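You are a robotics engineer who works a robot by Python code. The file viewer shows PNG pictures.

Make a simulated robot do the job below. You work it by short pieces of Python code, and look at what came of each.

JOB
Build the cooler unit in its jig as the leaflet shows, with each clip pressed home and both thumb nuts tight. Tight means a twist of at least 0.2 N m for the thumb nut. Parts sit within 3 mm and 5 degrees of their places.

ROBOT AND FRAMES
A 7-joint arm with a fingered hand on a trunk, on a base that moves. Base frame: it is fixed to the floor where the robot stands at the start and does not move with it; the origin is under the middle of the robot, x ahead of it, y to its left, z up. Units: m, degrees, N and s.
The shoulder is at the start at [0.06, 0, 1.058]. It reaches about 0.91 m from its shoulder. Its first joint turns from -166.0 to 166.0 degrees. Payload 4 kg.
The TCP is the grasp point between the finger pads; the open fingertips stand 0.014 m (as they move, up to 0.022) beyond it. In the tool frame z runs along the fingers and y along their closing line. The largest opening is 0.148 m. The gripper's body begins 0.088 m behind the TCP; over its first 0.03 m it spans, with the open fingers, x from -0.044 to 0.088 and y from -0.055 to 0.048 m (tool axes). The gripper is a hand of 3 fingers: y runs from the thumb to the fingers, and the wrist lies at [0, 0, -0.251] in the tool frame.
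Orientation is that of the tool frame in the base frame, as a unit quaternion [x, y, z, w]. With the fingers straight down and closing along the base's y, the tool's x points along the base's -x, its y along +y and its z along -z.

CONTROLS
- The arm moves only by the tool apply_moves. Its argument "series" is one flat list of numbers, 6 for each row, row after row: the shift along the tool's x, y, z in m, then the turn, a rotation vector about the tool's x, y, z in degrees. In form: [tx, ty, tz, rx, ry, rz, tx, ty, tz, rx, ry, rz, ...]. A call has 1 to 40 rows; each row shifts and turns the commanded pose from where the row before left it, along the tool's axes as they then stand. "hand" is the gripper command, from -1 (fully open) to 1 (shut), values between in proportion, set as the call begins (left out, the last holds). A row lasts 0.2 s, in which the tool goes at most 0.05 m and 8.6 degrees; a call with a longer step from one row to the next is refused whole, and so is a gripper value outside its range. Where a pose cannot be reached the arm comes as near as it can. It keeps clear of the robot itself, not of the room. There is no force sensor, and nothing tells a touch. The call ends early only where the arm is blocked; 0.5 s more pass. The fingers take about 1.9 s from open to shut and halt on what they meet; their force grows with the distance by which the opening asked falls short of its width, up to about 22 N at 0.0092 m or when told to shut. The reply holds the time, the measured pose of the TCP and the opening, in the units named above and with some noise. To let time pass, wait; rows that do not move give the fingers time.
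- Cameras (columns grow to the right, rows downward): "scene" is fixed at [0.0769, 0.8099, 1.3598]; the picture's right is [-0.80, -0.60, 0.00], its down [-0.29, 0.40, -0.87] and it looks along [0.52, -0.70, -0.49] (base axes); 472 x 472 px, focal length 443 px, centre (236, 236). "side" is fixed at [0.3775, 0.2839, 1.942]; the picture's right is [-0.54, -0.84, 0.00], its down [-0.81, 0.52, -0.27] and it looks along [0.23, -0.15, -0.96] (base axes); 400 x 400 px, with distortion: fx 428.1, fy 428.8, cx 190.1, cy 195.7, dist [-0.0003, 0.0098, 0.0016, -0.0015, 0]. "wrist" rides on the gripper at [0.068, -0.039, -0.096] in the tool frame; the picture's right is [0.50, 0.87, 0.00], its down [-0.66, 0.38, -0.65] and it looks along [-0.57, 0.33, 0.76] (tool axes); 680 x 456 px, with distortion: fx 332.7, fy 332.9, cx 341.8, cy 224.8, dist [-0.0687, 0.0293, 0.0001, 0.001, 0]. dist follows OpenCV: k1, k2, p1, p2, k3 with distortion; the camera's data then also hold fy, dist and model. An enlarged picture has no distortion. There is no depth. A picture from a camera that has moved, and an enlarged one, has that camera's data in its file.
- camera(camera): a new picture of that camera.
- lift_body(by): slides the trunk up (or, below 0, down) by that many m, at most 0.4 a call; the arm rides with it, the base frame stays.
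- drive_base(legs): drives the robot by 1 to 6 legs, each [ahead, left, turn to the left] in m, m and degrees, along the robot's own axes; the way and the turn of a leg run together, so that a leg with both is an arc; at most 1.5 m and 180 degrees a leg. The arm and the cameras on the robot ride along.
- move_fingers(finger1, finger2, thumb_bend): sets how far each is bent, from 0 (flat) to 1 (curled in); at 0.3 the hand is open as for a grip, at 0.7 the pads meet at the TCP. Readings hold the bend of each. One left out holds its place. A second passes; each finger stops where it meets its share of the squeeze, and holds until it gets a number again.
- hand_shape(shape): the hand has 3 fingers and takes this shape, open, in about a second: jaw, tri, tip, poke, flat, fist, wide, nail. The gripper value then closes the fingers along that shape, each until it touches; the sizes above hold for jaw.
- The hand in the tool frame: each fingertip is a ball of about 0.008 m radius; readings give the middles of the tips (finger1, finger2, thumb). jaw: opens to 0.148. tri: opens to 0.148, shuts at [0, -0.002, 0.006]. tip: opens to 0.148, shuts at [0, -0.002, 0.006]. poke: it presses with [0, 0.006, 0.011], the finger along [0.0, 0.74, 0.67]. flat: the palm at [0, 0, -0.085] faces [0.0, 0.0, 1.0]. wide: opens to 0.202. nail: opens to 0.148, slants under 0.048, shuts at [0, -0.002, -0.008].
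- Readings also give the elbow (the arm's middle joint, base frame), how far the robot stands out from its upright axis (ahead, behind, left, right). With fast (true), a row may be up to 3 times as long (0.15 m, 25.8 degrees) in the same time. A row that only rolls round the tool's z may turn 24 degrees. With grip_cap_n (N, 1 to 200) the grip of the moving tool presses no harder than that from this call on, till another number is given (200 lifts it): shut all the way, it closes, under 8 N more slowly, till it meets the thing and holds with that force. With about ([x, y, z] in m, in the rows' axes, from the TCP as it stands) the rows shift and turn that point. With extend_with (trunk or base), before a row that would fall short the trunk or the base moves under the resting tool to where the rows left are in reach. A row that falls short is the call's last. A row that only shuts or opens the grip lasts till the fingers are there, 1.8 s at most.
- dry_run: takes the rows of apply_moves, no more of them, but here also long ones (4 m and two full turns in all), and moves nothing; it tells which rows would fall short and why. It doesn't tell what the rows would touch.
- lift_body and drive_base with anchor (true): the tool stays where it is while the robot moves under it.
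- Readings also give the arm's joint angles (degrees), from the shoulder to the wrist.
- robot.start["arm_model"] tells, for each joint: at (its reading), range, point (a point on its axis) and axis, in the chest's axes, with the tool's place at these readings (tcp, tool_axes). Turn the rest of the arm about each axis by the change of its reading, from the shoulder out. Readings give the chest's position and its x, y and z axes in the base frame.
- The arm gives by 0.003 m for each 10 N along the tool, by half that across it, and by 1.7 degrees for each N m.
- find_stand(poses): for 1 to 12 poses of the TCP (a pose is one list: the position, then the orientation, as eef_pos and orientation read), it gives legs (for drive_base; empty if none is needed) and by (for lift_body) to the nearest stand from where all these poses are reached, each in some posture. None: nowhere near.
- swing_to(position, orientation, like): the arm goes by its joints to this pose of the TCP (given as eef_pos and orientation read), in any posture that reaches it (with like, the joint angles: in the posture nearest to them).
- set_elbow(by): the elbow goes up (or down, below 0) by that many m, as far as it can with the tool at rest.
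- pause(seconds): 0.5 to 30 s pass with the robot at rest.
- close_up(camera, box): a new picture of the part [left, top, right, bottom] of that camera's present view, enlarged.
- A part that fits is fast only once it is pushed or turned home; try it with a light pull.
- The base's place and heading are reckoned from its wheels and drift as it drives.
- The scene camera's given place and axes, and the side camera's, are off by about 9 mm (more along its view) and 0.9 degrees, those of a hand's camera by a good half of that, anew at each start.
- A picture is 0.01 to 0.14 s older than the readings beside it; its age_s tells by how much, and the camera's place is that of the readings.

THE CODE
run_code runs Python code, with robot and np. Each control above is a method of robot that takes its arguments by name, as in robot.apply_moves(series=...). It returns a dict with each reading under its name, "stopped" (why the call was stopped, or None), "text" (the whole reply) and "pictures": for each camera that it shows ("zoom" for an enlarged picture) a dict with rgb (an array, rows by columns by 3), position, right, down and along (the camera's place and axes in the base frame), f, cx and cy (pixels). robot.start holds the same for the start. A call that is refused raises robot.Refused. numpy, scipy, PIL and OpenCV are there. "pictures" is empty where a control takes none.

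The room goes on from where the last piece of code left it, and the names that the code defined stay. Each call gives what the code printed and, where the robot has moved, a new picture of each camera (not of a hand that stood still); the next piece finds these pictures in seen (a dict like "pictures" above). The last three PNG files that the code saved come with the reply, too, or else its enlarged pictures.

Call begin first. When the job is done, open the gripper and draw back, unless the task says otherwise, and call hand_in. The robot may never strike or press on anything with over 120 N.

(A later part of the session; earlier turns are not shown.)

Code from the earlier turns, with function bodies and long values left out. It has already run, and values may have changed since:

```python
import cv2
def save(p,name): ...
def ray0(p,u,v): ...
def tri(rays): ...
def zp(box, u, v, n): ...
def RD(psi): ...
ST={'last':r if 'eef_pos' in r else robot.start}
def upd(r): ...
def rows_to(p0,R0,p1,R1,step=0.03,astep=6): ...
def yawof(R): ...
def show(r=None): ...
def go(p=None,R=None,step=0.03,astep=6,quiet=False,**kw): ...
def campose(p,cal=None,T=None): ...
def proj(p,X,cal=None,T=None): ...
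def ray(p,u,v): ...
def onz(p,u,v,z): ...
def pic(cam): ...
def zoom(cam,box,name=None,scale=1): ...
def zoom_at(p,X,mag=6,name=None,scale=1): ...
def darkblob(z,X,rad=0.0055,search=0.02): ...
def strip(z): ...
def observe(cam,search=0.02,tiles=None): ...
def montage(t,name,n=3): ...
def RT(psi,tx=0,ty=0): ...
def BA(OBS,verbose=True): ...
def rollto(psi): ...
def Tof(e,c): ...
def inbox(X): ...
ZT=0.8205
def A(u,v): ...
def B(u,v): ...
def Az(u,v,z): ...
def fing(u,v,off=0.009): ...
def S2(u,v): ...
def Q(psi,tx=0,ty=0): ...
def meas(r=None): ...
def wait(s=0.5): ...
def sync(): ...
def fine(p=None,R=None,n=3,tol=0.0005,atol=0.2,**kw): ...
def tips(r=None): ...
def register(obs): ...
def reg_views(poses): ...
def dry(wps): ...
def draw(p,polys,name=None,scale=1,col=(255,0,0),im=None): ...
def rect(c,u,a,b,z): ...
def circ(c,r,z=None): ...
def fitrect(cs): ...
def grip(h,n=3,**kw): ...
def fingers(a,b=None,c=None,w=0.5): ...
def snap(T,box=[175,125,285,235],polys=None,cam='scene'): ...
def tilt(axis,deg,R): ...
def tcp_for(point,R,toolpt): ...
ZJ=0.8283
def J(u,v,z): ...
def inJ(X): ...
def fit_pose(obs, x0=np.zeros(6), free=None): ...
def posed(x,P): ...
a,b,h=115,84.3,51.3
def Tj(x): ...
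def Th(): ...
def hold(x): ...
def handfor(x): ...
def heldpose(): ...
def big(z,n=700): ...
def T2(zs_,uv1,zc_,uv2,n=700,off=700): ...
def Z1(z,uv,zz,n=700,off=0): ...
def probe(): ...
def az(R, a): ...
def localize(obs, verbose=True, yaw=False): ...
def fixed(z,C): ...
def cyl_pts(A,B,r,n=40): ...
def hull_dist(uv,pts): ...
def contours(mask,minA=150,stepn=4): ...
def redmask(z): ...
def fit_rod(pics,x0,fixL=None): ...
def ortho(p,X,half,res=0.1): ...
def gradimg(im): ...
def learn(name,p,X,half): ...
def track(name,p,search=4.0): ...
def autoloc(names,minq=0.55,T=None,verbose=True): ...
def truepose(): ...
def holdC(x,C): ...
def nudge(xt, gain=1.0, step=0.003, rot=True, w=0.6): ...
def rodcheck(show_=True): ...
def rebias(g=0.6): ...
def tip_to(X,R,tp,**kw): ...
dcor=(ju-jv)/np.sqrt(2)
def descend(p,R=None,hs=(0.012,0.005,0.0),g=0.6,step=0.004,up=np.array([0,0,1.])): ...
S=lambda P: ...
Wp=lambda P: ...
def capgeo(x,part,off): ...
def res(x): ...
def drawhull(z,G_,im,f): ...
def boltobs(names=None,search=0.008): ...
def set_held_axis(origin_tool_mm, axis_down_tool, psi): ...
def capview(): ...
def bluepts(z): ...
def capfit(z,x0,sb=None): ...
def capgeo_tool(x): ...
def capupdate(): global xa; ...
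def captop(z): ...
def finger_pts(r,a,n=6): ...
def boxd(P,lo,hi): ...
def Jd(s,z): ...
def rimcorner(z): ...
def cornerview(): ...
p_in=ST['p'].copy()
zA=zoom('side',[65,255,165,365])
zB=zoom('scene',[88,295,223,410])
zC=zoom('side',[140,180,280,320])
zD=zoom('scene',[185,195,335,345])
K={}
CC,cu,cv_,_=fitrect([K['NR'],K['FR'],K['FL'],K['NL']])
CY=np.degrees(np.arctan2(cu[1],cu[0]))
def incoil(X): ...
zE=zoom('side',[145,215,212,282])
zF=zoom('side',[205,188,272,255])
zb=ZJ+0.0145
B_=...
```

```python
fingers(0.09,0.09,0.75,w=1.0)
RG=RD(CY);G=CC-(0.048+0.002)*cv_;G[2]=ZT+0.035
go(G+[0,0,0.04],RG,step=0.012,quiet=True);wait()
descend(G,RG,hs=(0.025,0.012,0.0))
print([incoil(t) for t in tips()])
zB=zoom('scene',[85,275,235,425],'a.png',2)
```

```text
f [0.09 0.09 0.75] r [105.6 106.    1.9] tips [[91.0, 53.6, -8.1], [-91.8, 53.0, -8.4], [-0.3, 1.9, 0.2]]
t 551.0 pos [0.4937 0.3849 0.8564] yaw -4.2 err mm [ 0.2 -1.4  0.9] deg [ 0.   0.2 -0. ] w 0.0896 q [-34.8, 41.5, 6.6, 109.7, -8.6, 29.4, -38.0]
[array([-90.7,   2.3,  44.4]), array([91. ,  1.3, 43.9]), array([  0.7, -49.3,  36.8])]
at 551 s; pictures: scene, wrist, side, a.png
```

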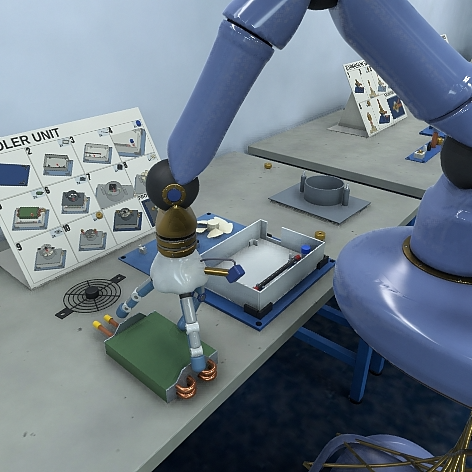

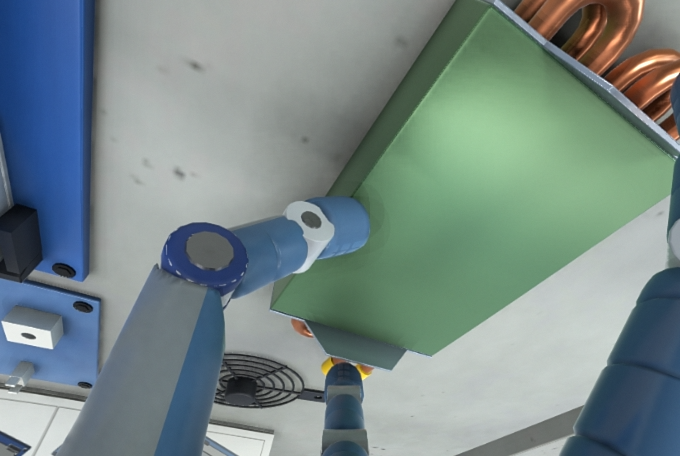

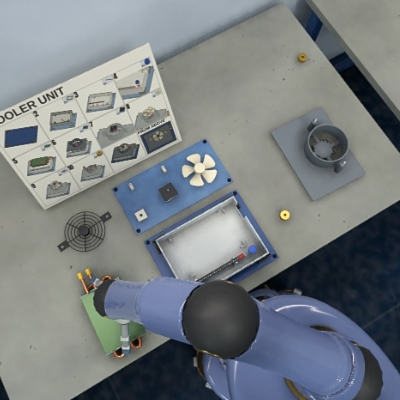

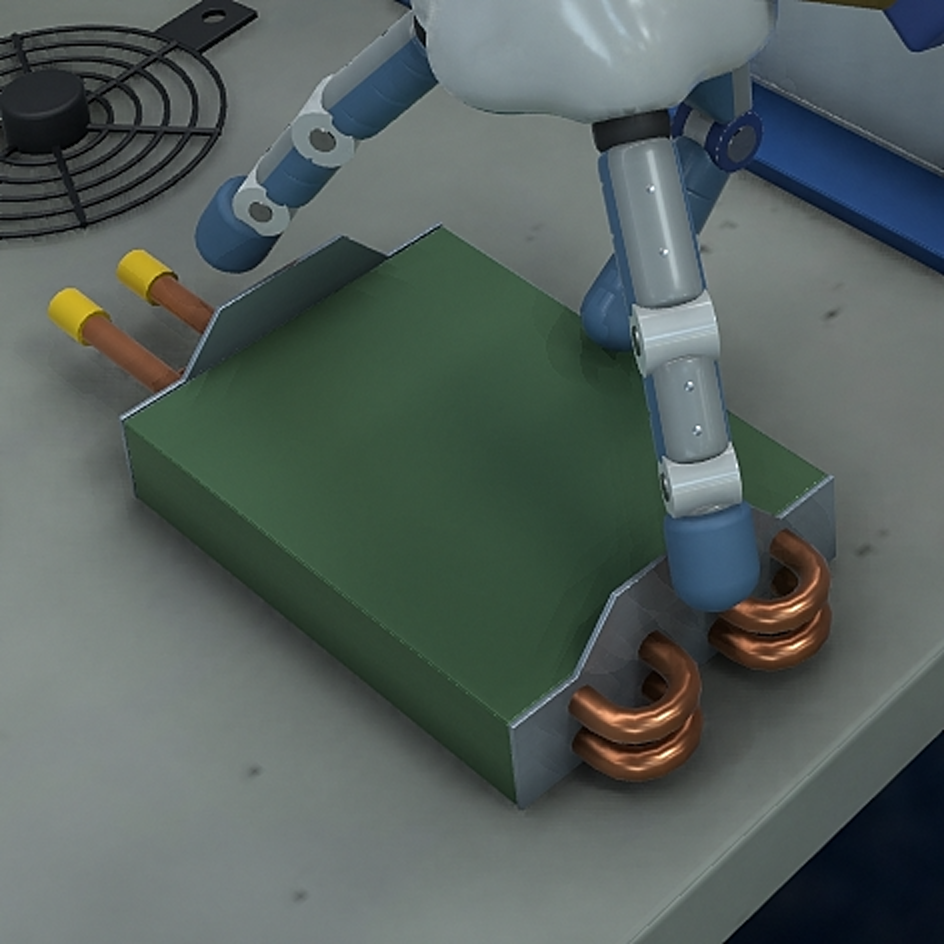

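```python
go(ST['p']+[0,0.001,-0.0015],step=0.002,quiet=True);wait()
T=[]
CB=lambda dz:[rect(CC,cu,0.1516,0.1055,ZT+0.027+dz)]
fingers(0.36,0.36,np.nan,w=1.5);print([incoil(t) for t in tips()]);snap(T,[85,275,235,425],CB(0))
go(ST['p']+[0,0,0.007],step=0.0015);wait(1);print([incoil(t) for t in tips()]);snap(T,[85,275,235,425],CB(0.007))
wait(2);snap(T,[85,275,235,425],CB(0.007));print(ST['last']['fingertips'])
montage(T,'a.png',3)
```

```text
f [0.36 0.36  nan] r [97.2 95.5  6.4] tips [[84.6, 47.8, -2.0], [-83.6, 46.2, -0.8], [0.5, 6.4, 0.6]]
[array([-83.2,  -1.4,  37.6]), array([85. , -2.7, 36.4]), array([  1. , -42.7,  34.8])]
t 556.2 pos [0.4938 0.3855 0.8601] yaw -4.2 err mm [ 0.3 -1.8 -0.9] deg [ 0.   0.1 -0. ] w 0.0794 q [-34.9, 40.9, 6.7, 109.8, -8.6, 29.9, -37.9]
[array([-83.1,  -5.9,  40.8]), array([83.4, -7.6, 39.3]), array([  0.7, -49.9,  37.9])]
[[0.0836, 0.0448, -0.001], [-0.0829, 0.0435, 0.0002], [-0.0004, 0.001, 0.0017]]
at 559 s; pictures: scene, wrist, side, a.png
```

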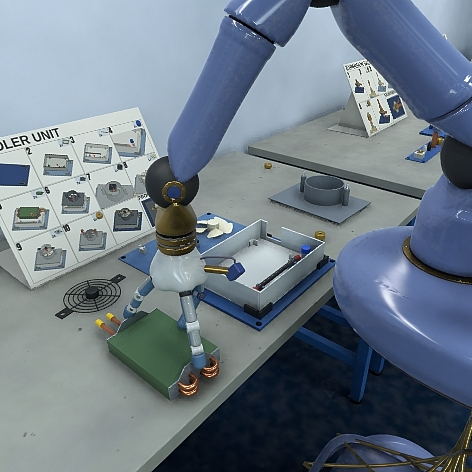

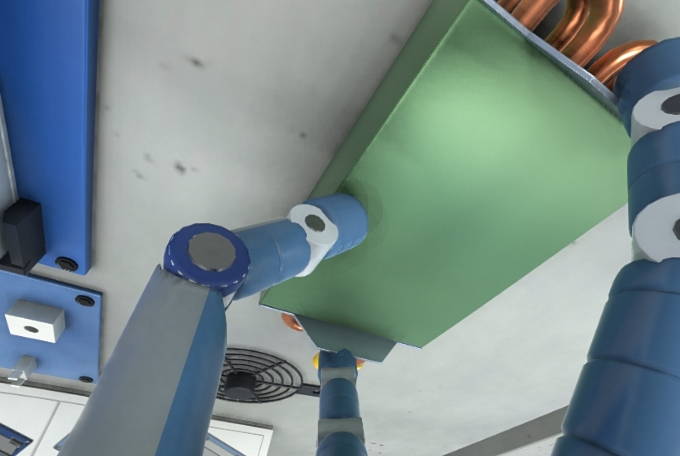

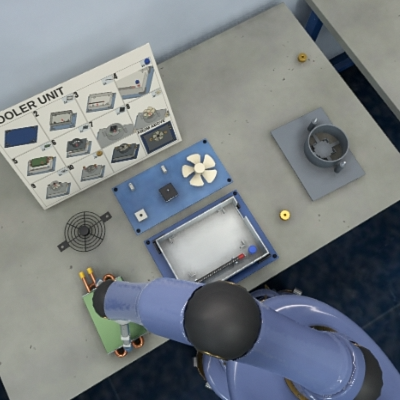

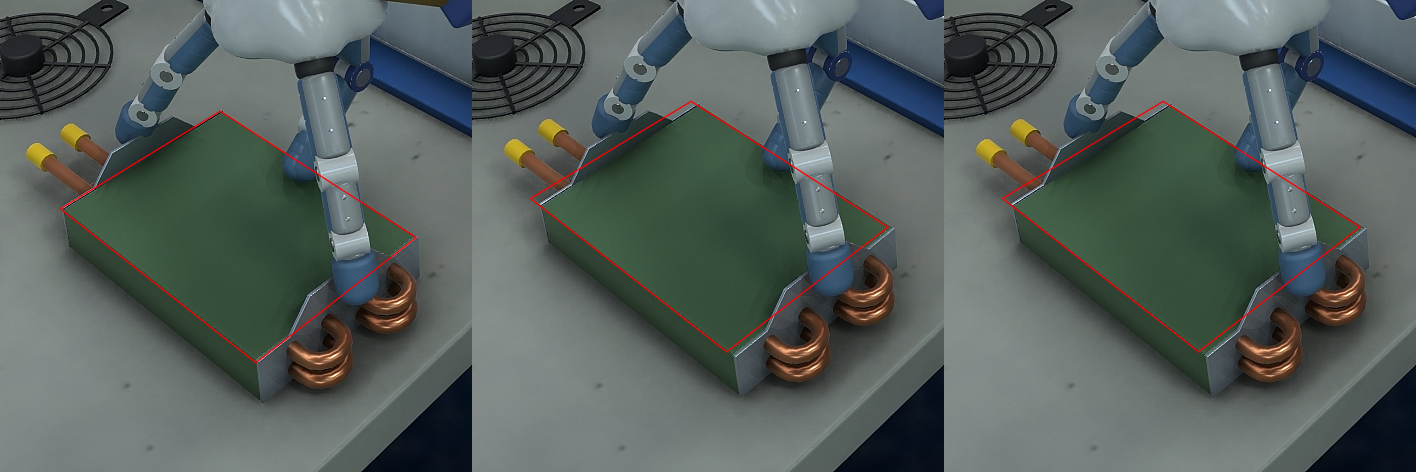

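```python
w0=pic('wrist')['rgb']
go(ST['p']+[0,0,0.008],step=0.0015);wait(1);print(ST['last']['fingertips']);w1=pic('wrist')['rgb']
wait(4);print(ST['last']['fingertips']);w2=pic('wrist')['rgb']
def green(im): 
    f=cv2.GaussianBlur(im.astype(np.float32),(0,0),1);return (f[...,1]-np.maximum(f[...,0],f[...,2]))>0.08*f[...,1]+4
im=w2.copy()
for w_,c in ((w0,(255,0,0)),(w1,(255,255,0))):
    cs,_=cv2.findContours(green(w_).astype(np.uint8),cv2.RETR_EXTERNAL,cv2.CHAIN_APPROX_NONE);cv2.drawContours(im,[max(cs,key=len)],-1,c,1)
save(cv2.resize(im,None,fx=1.5,fy=1.5),'b.png')
zB=zoom('scene',[85,270,235,420]);draw(zB,CB(0.015),'a.png',2)
```

```text
t 560.7 pos [0.4946 0.3863 0.869 ] yaw -4.4 err mm [ 1.1 -1.   0. ] deg [ 0.   0.1 -0.1] w 0.079 q [-34.7, 39.7, 7.0, 109.9, -8.4, 31.0, -38.0]
[[0.0728, 0.0431, 0.0042], [-0.0749, 0.0433, 0.0031], [-0.0004, 0.001, 0.0017]]
[[0.0728, 0.0431, 0.0042], [-0.0749, 0.0433, 0.0031], [-0.0004, 0.001, 0.0017]]
at 566 s; pictures: scene, wrist, side, b.png, a.png
```

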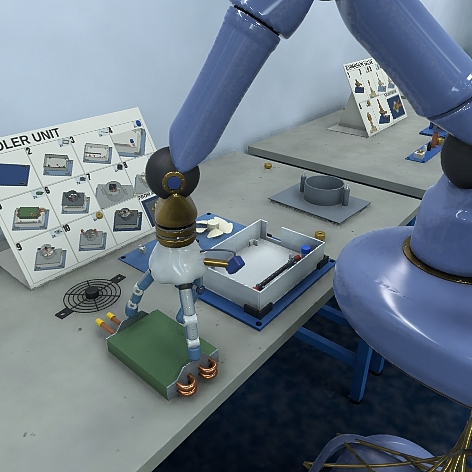

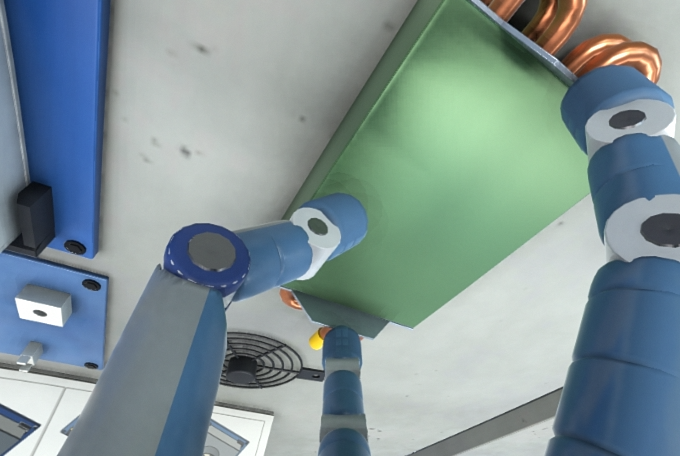

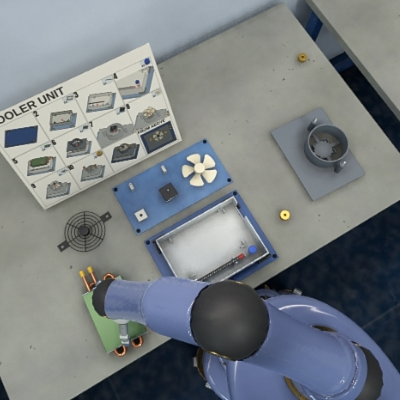

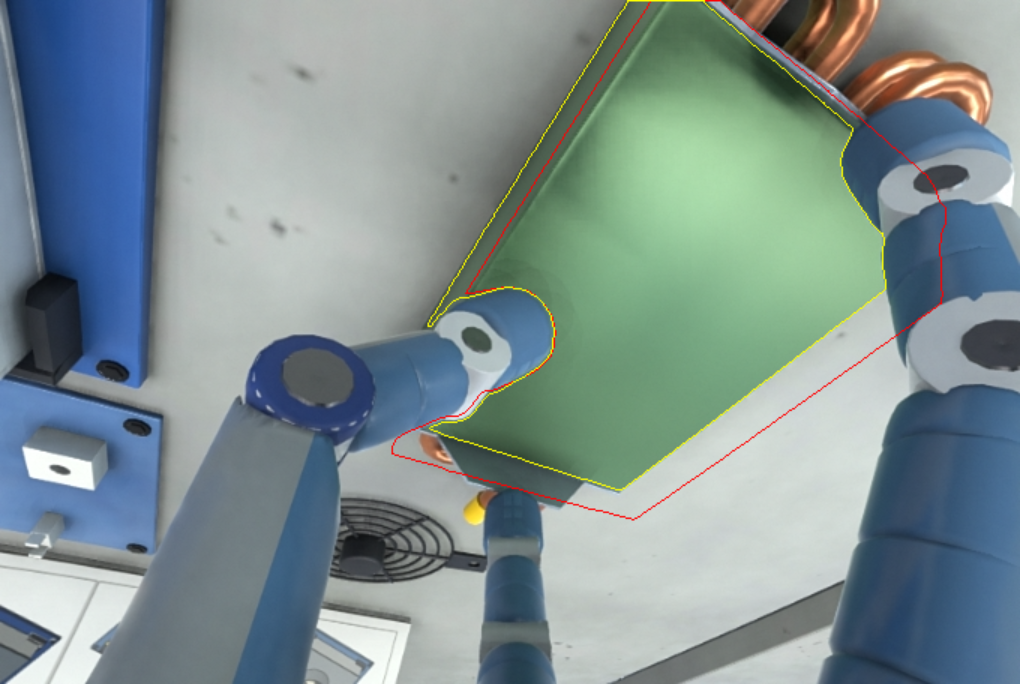

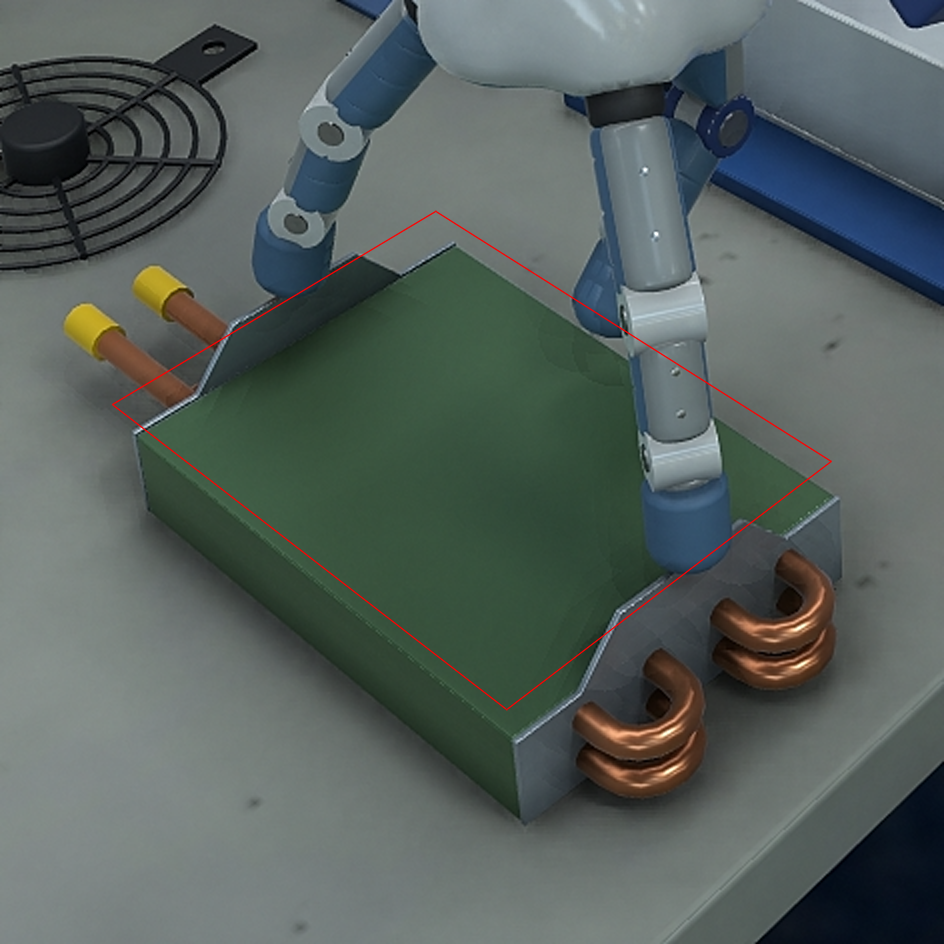

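```python
go(ST['p']+[0,0,0.06],step=0.012,quiet=True)
upd(robot.hand_shape(shape='jaw'));rebias()
go([0.50,0.42,0.97],-60,astep=8,quiet=True);go([0.50,0.40,0.97],CY-120,astep=8);wait()
zB=zoom('scene',[85,285,235,435],'a.png',2)
```

```text
t 572.4 pos [0.4993 0.3981 0.9703] yaw -123.9 err mm [-0.7 -1.9  0.3] deg [0.  0.2 0.3] w 0.1471 q [-57.2, 30.3, -20.5, 105.2, 14.0, 47.0, 64.1]
at 573 s; pictures: scene, wrist, side, a.png
```

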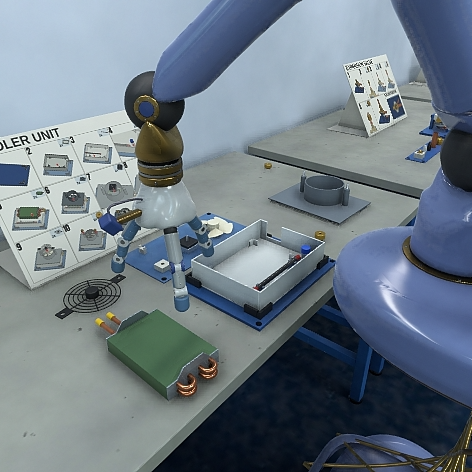

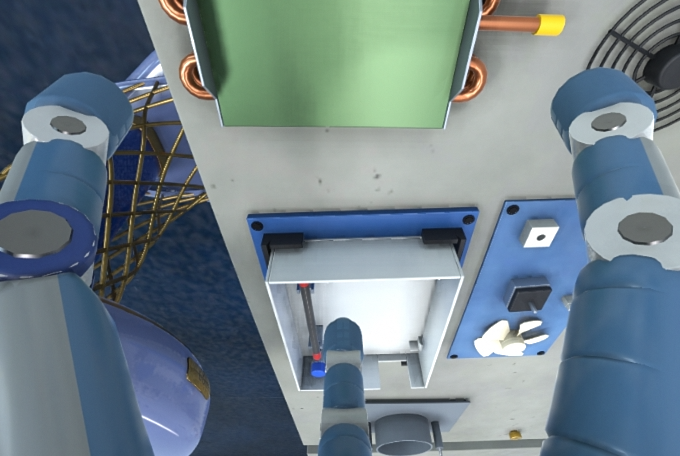

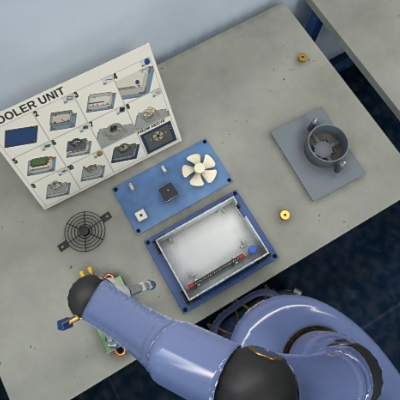

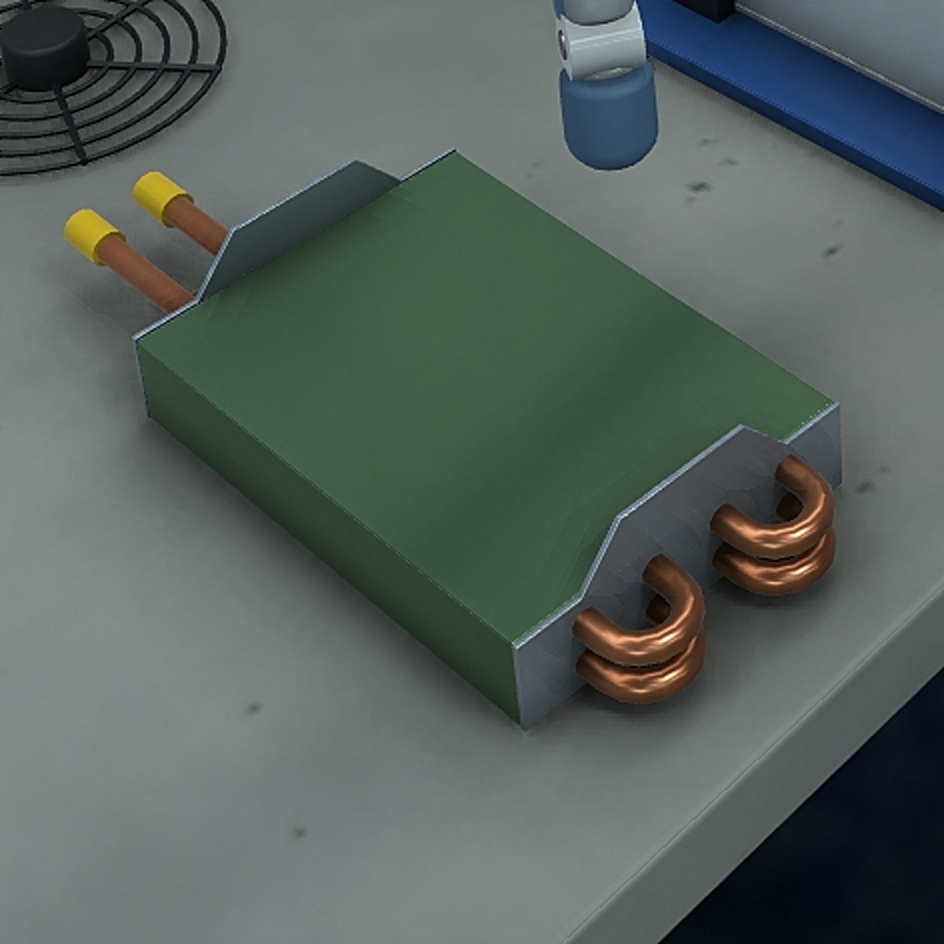

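```python
def coilpose(z,pts,s=2):
    global CC,cu,cv_,CY
    CC,cu,cv_,_=fitrect([onz(z,u/s,v/s,ZT+0.027) for u,v in pts]);CY=np.degrees(np.arctan2(cu[1],cu[0]));print(CC,CY)
coilpose(zB,[(838,403),(455,151),(133,338),(515,646)])
fingers(0.07,0.79,0.07,w=2.0)
RG=RD(CY-120);G=CC-(0.048+0.001)*cv_;G[2]=ZT+0.0315
go(G+[0,0,0.04],RG,step=0.012,quiet=True);wait()
descend(G,RG,hs=(0.025,0.012,0.0));print([incoil(t) for t in tips()])
T=[]
fingers(0.45,np.nan,0.45,w=2);print([incoil(t) for t in tips()]);snap(T,[85,275,235,425],CB(0))
go(ST['p']+[0,0,0.006],step=0.0015);wait(1);print([incoil(t) for t in tips()]);snap(T,[85,275,235,425],CB(0.006));print(ST['last']['fingertips'])
save(cv2.resize(np.hstack(T),None,fx=1.5,fy=1.5),'a.png')
```

```text
size 0.15093430633988905 0.10508609323391865
[0.4986 0.4315 0.8475] -5.222421938585823
f [0.07 0.79 0.07] r [107.7   7.5 109.5] tips [[92.6, 54.9, -8.4], [6.9, -2.9, -8.0], [-0.7, -109.5, -12.5]]
t 583.7 pos [0.4934 0.3796 0.8514] yaw -125.1 err mm [-0.8 -3.2 -0.6] deg [-0.2  0.   0.1] w 0.1739 q [-51.7, 42.6, -14.5, 110.3, 20.0, 29.6, 58.9]
[array([93.2,  0.8, 39.1]), array([  0.4, -44.8,  38.9]), array([-95.8,   1.7,  43.3])]
f [0.45  nan 0.45] r [102.6   7.5  90.1] tips [[85.5, 56.8, -5.4], [6.9, -2.9, -8.0], [-0.9, -90.1, 1.7]]
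[array([89.4, -2.7, 38.9]), array([ -1.5, -41.1,  42.8]), array([-81.1,  -4.4,  34.6])]
t 588.1 pos [0.4933 0.3817 0.8583] yaw -125.1 err mm [-0.9 -1.1  0.3] deg [0.2 0.5 0.1] w 0.1522 q [-51.4, 41.9, -14.5, 110.1, 19.9, 30.7, 58.7]
[array([91.1, -4. , 44.1]), array([ -0. , -42.7,  46. ]), array([-76.5,  -7. ,  34.2])]
[[0.0858, 0.0569, -0.0063], [0.0069, -0.0029, -0.008], [-0.0002, -0.0869, 0.0044]]
at 589 s; pictures: scene, wrist, side, a.png
```

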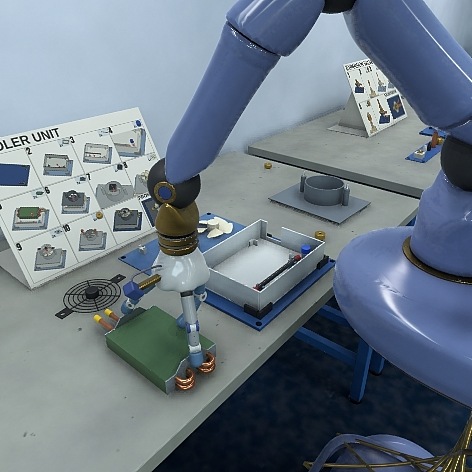

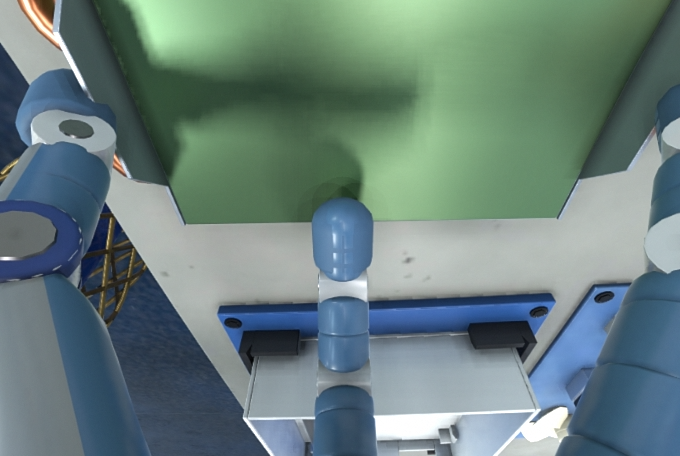

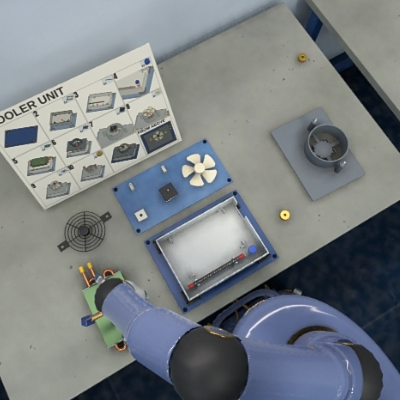

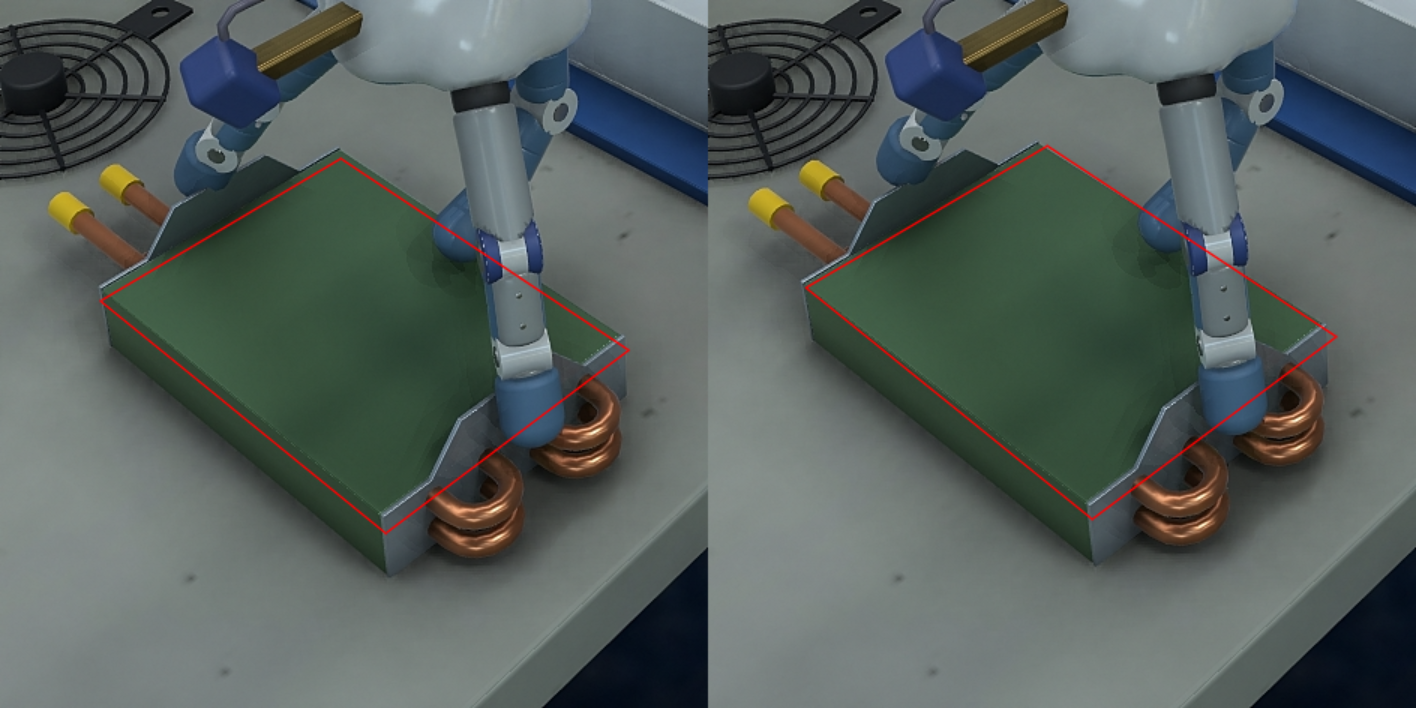

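```python
T=[];ws=[pic('wrist')['rgb']]
for i in range(2):
    go(ST['p']+[0,0,0.003],step=0.0015,quiet=True);wait(1);print([incoil(t) for t in tips()],ST['last']['fingertips']);snap(T,[85,275,235,425],CB(0.009+0.003*i));ws.append(pic('wrist')['rgb'])
save(cv2.resize(np.hstack(T),None,fx=1.5,fy=1.5),'a.png')
def greenov(ws,name):
    im=ws[-1].copy()
    for w_,c in zip(ws[:-1],((255,0,0),(255,255,0),(0,255,255),(255,0,255))):
        cs,_=cv2.findContours(green(w_).astype(np.uint8),cv2.RETR_EXTERNAL,cv2.CHAIN_APPROX_NONE);cv2.drawContours(im,[max(cs,key=len)],-1,c,1)
    save(cv2.resize(im,None,fx=1.5,fy=1.5),name)
greenov(ws,'b.png')
```

```text
[array([74.3, -7.2, 34.5]), array([  0.5, -42.5,  46.8]), array([-51.5, -21.2,  29.6])] [[0.0743, 0.0434, 0.0042], [0.0069, -0.0029, -0.008], [-0.0005, -0.0586, 0.0093]]
[array([74.8, -9.8, 37.7]), array([  2.1, -44.8,  50.7]), array([-48.9, -24. ,  31.9])] [[0.0735, 0.0427, 0.005], [0.0069, -0.0029, -0.008], [-0.0004, -0.0576, 0.0107]]
at 593 s; pictures: scene, wrist, side, a.png, b.png
```

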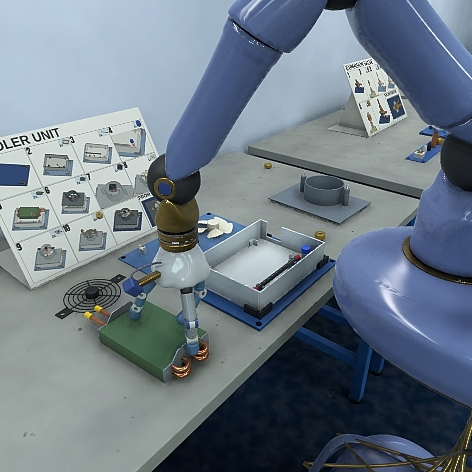

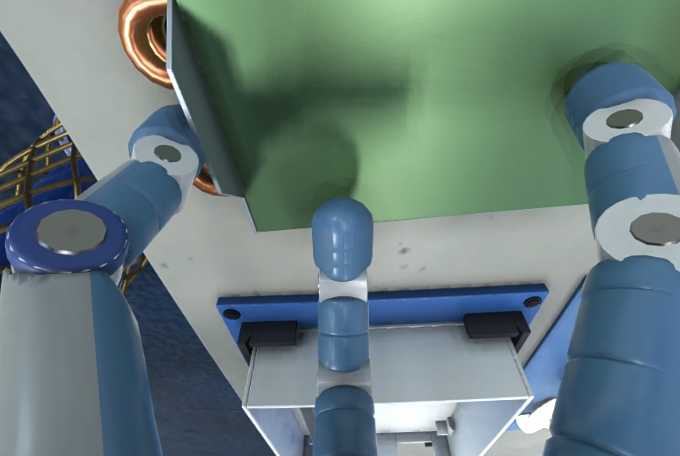

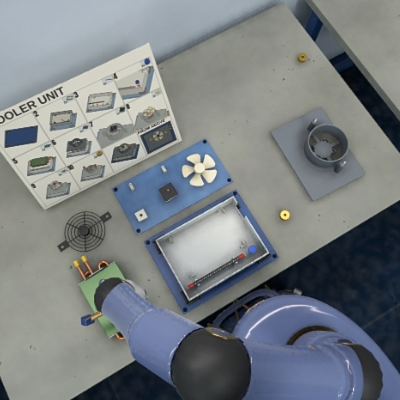

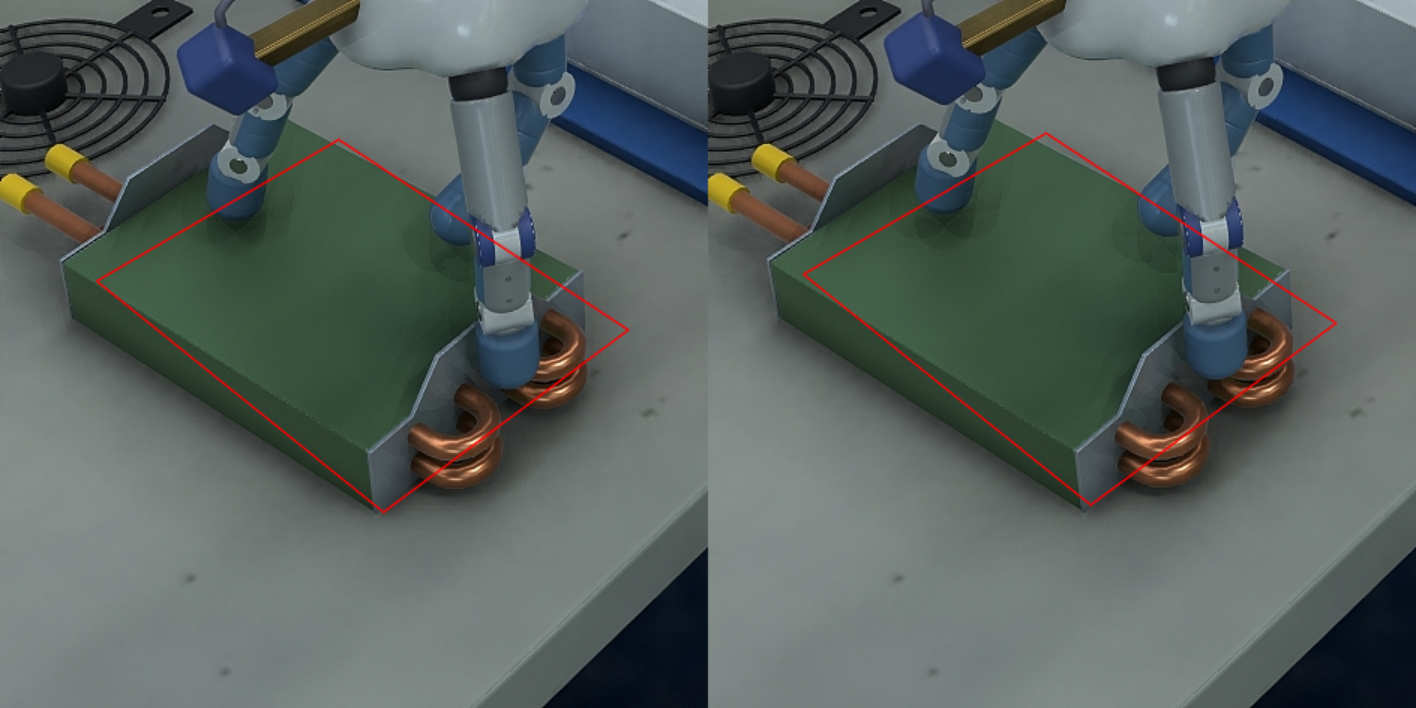

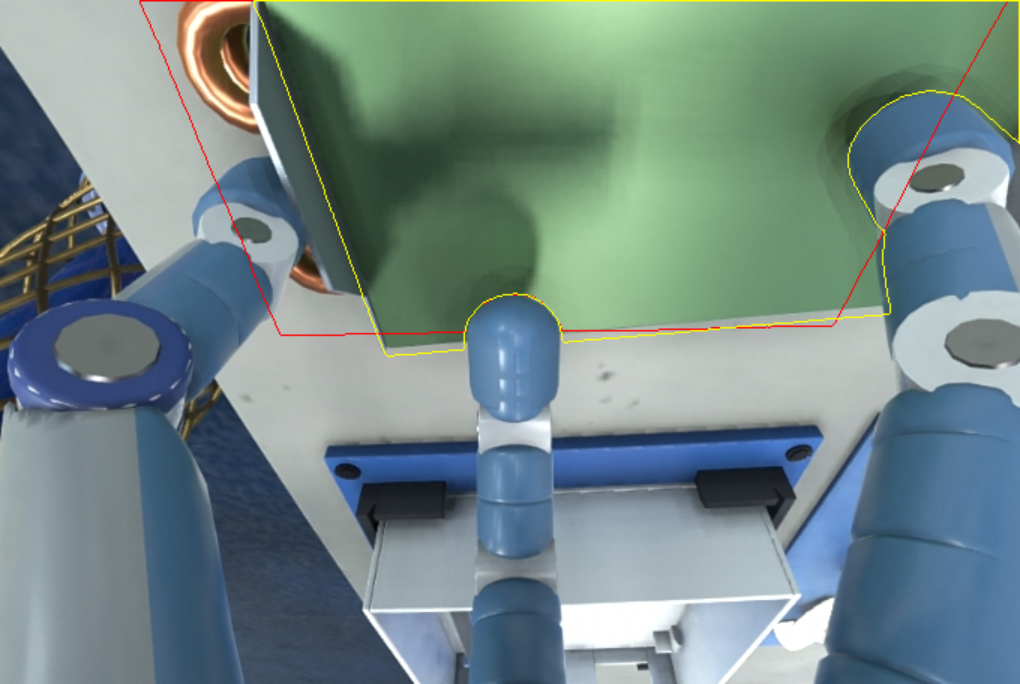

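```python
fingers(0.3,np.nan,0.3,w=0.5)
go(ST['p']+[0,0,0.07],step=0.012,quiet=True)
upd(robot.hand_shape(shape='jaw'));rebias()
go([0.50,0.30,1.03],-150,astep=8,quiet=True);go([0.50,0.05,1.05],-150,astep=8);wait()
zA=zoom('side',[45,200,165,365]);zB=zoom('scene',[50,265,210,410]);montage([big(zA),big(zB)],'a.png',2)
```

```text
f [0.3 nan 0.3] r [82.3  7.5 85.7] tips [[71.3, 41.1, 6.1], [6.9, -2.9, -8.0], [0.1, -85.7, 4.5]]
t 600.5 pos [0.5012 0.0507 1.0471] yaw -150.0 err mm [ 1.2  0.7 -2.9] deg [ 0.3 -0.1  0. ] w 0.147 q [-31.5, 7.3, -42.8, 123.7, 6.8, 51.2, 45.1]
at 601 s; pictures: scene, wrist, side, a.png
```

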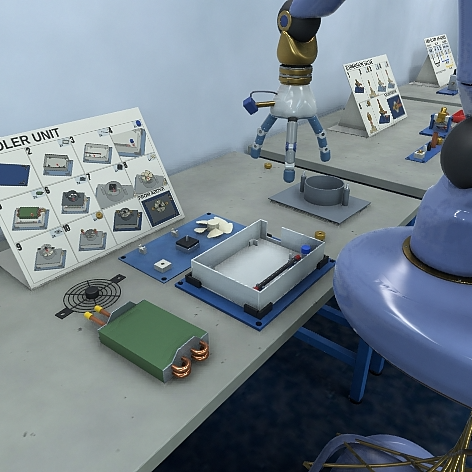

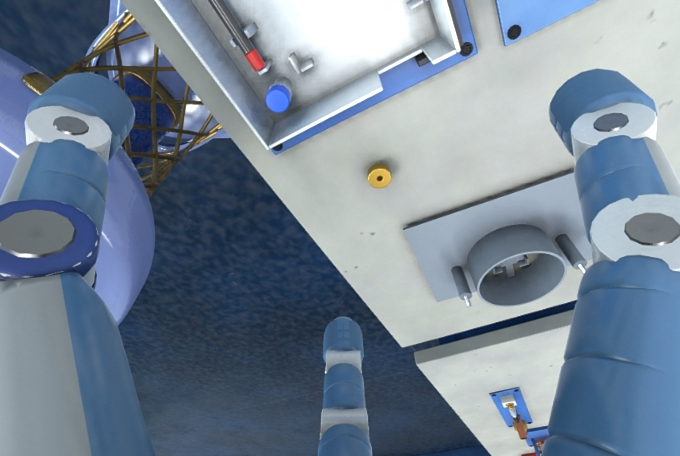

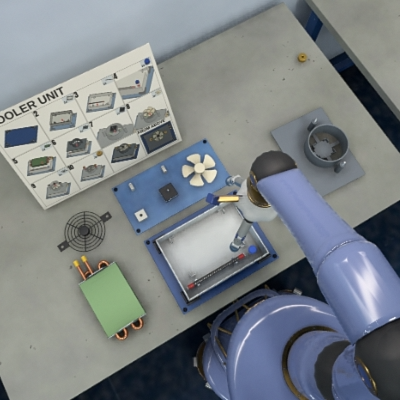

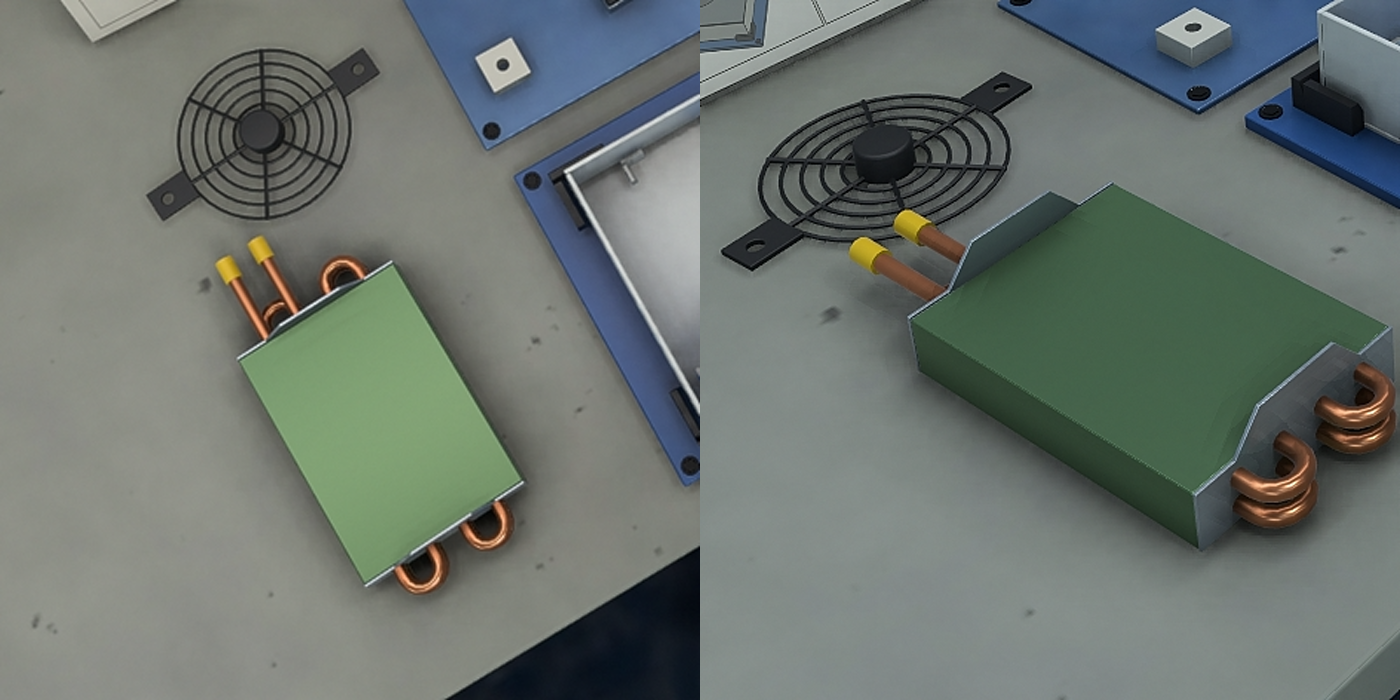

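```python
import inspect
names=[n for n,v in globals().items() if callable(v) and getattr(v,'__module__',None) in ('__main__',None,'builtins') or (inspect.isfunction(v))]
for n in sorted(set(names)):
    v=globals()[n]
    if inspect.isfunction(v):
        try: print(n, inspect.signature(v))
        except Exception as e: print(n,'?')
ps=pic('scene'); pd_=pic('side'); pw=pic('wrist')
save(montage([big(ps,2) if False else ps['rgb'],pd_['rgb']]),'a.png') if False else None
```

```text
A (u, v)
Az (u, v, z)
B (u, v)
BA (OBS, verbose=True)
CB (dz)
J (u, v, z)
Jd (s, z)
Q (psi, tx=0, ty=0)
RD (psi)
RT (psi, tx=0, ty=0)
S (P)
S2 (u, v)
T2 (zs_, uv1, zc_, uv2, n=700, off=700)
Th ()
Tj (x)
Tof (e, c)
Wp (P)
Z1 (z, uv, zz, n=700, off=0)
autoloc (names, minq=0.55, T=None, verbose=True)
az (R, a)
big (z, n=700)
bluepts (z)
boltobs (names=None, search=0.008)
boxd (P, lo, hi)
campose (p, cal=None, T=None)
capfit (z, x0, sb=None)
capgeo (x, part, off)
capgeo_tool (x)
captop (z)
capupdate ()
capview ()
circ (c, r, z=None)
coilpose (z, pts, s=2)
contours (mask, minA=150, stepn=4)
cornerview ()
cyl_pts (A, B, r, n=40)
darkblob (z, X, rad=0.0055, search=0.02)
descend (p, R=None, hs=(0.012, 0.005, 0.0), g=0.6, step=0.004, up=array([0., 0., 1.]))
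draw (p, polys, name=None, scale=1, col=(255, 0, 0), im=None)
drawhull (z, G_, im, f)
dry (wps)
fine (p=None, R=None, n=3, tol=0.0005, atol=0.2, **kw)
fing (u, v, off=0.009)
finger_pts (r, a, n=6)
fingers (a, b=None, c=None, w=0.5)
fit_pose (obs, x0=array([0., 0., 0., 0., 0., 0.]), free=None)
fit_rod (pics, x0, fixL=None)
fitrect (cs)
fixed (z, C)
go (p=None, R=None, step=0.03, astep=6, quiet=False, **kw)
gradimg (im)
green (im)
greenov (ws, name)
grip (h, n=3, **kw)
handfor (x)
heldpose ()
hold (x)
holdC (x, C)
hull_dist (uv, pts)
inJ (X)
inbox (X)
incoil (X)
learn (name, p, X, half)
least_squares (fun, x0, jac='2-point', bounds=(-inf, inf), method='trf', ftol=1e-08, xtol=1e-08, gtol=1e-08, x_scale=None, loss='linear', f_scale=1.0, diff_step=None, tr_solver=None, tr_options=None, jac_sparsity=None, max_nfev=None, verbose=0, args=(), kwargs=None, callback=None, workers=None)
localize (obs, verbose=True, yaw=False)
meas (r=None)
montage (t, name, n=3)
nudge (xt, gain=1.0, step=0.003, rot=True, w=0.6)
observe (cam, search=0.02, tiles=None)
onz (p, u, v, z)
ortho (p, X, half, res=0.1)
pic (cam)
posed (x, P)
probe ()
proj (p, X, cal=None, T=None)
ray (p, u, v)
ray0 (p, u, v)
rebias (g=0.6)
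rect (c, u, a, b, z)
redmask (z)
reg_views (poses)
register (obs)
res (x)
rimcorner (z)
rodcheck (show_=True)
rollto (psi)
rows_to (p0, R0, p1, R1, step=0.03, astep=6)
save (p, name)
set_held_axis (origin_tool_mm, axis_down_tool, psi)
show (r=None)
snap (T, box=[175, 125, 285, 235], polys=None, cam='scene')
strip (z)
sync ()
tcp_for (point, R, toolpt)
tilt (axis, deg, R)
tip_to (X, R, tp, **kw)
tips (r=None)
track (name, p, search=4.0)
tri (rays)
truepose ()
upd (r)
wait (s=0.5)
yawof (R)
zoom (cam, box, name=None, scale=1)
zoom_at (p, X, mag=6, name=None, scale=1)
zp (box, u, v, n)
at 601 s; pictures: none, as the robot has not moved
```

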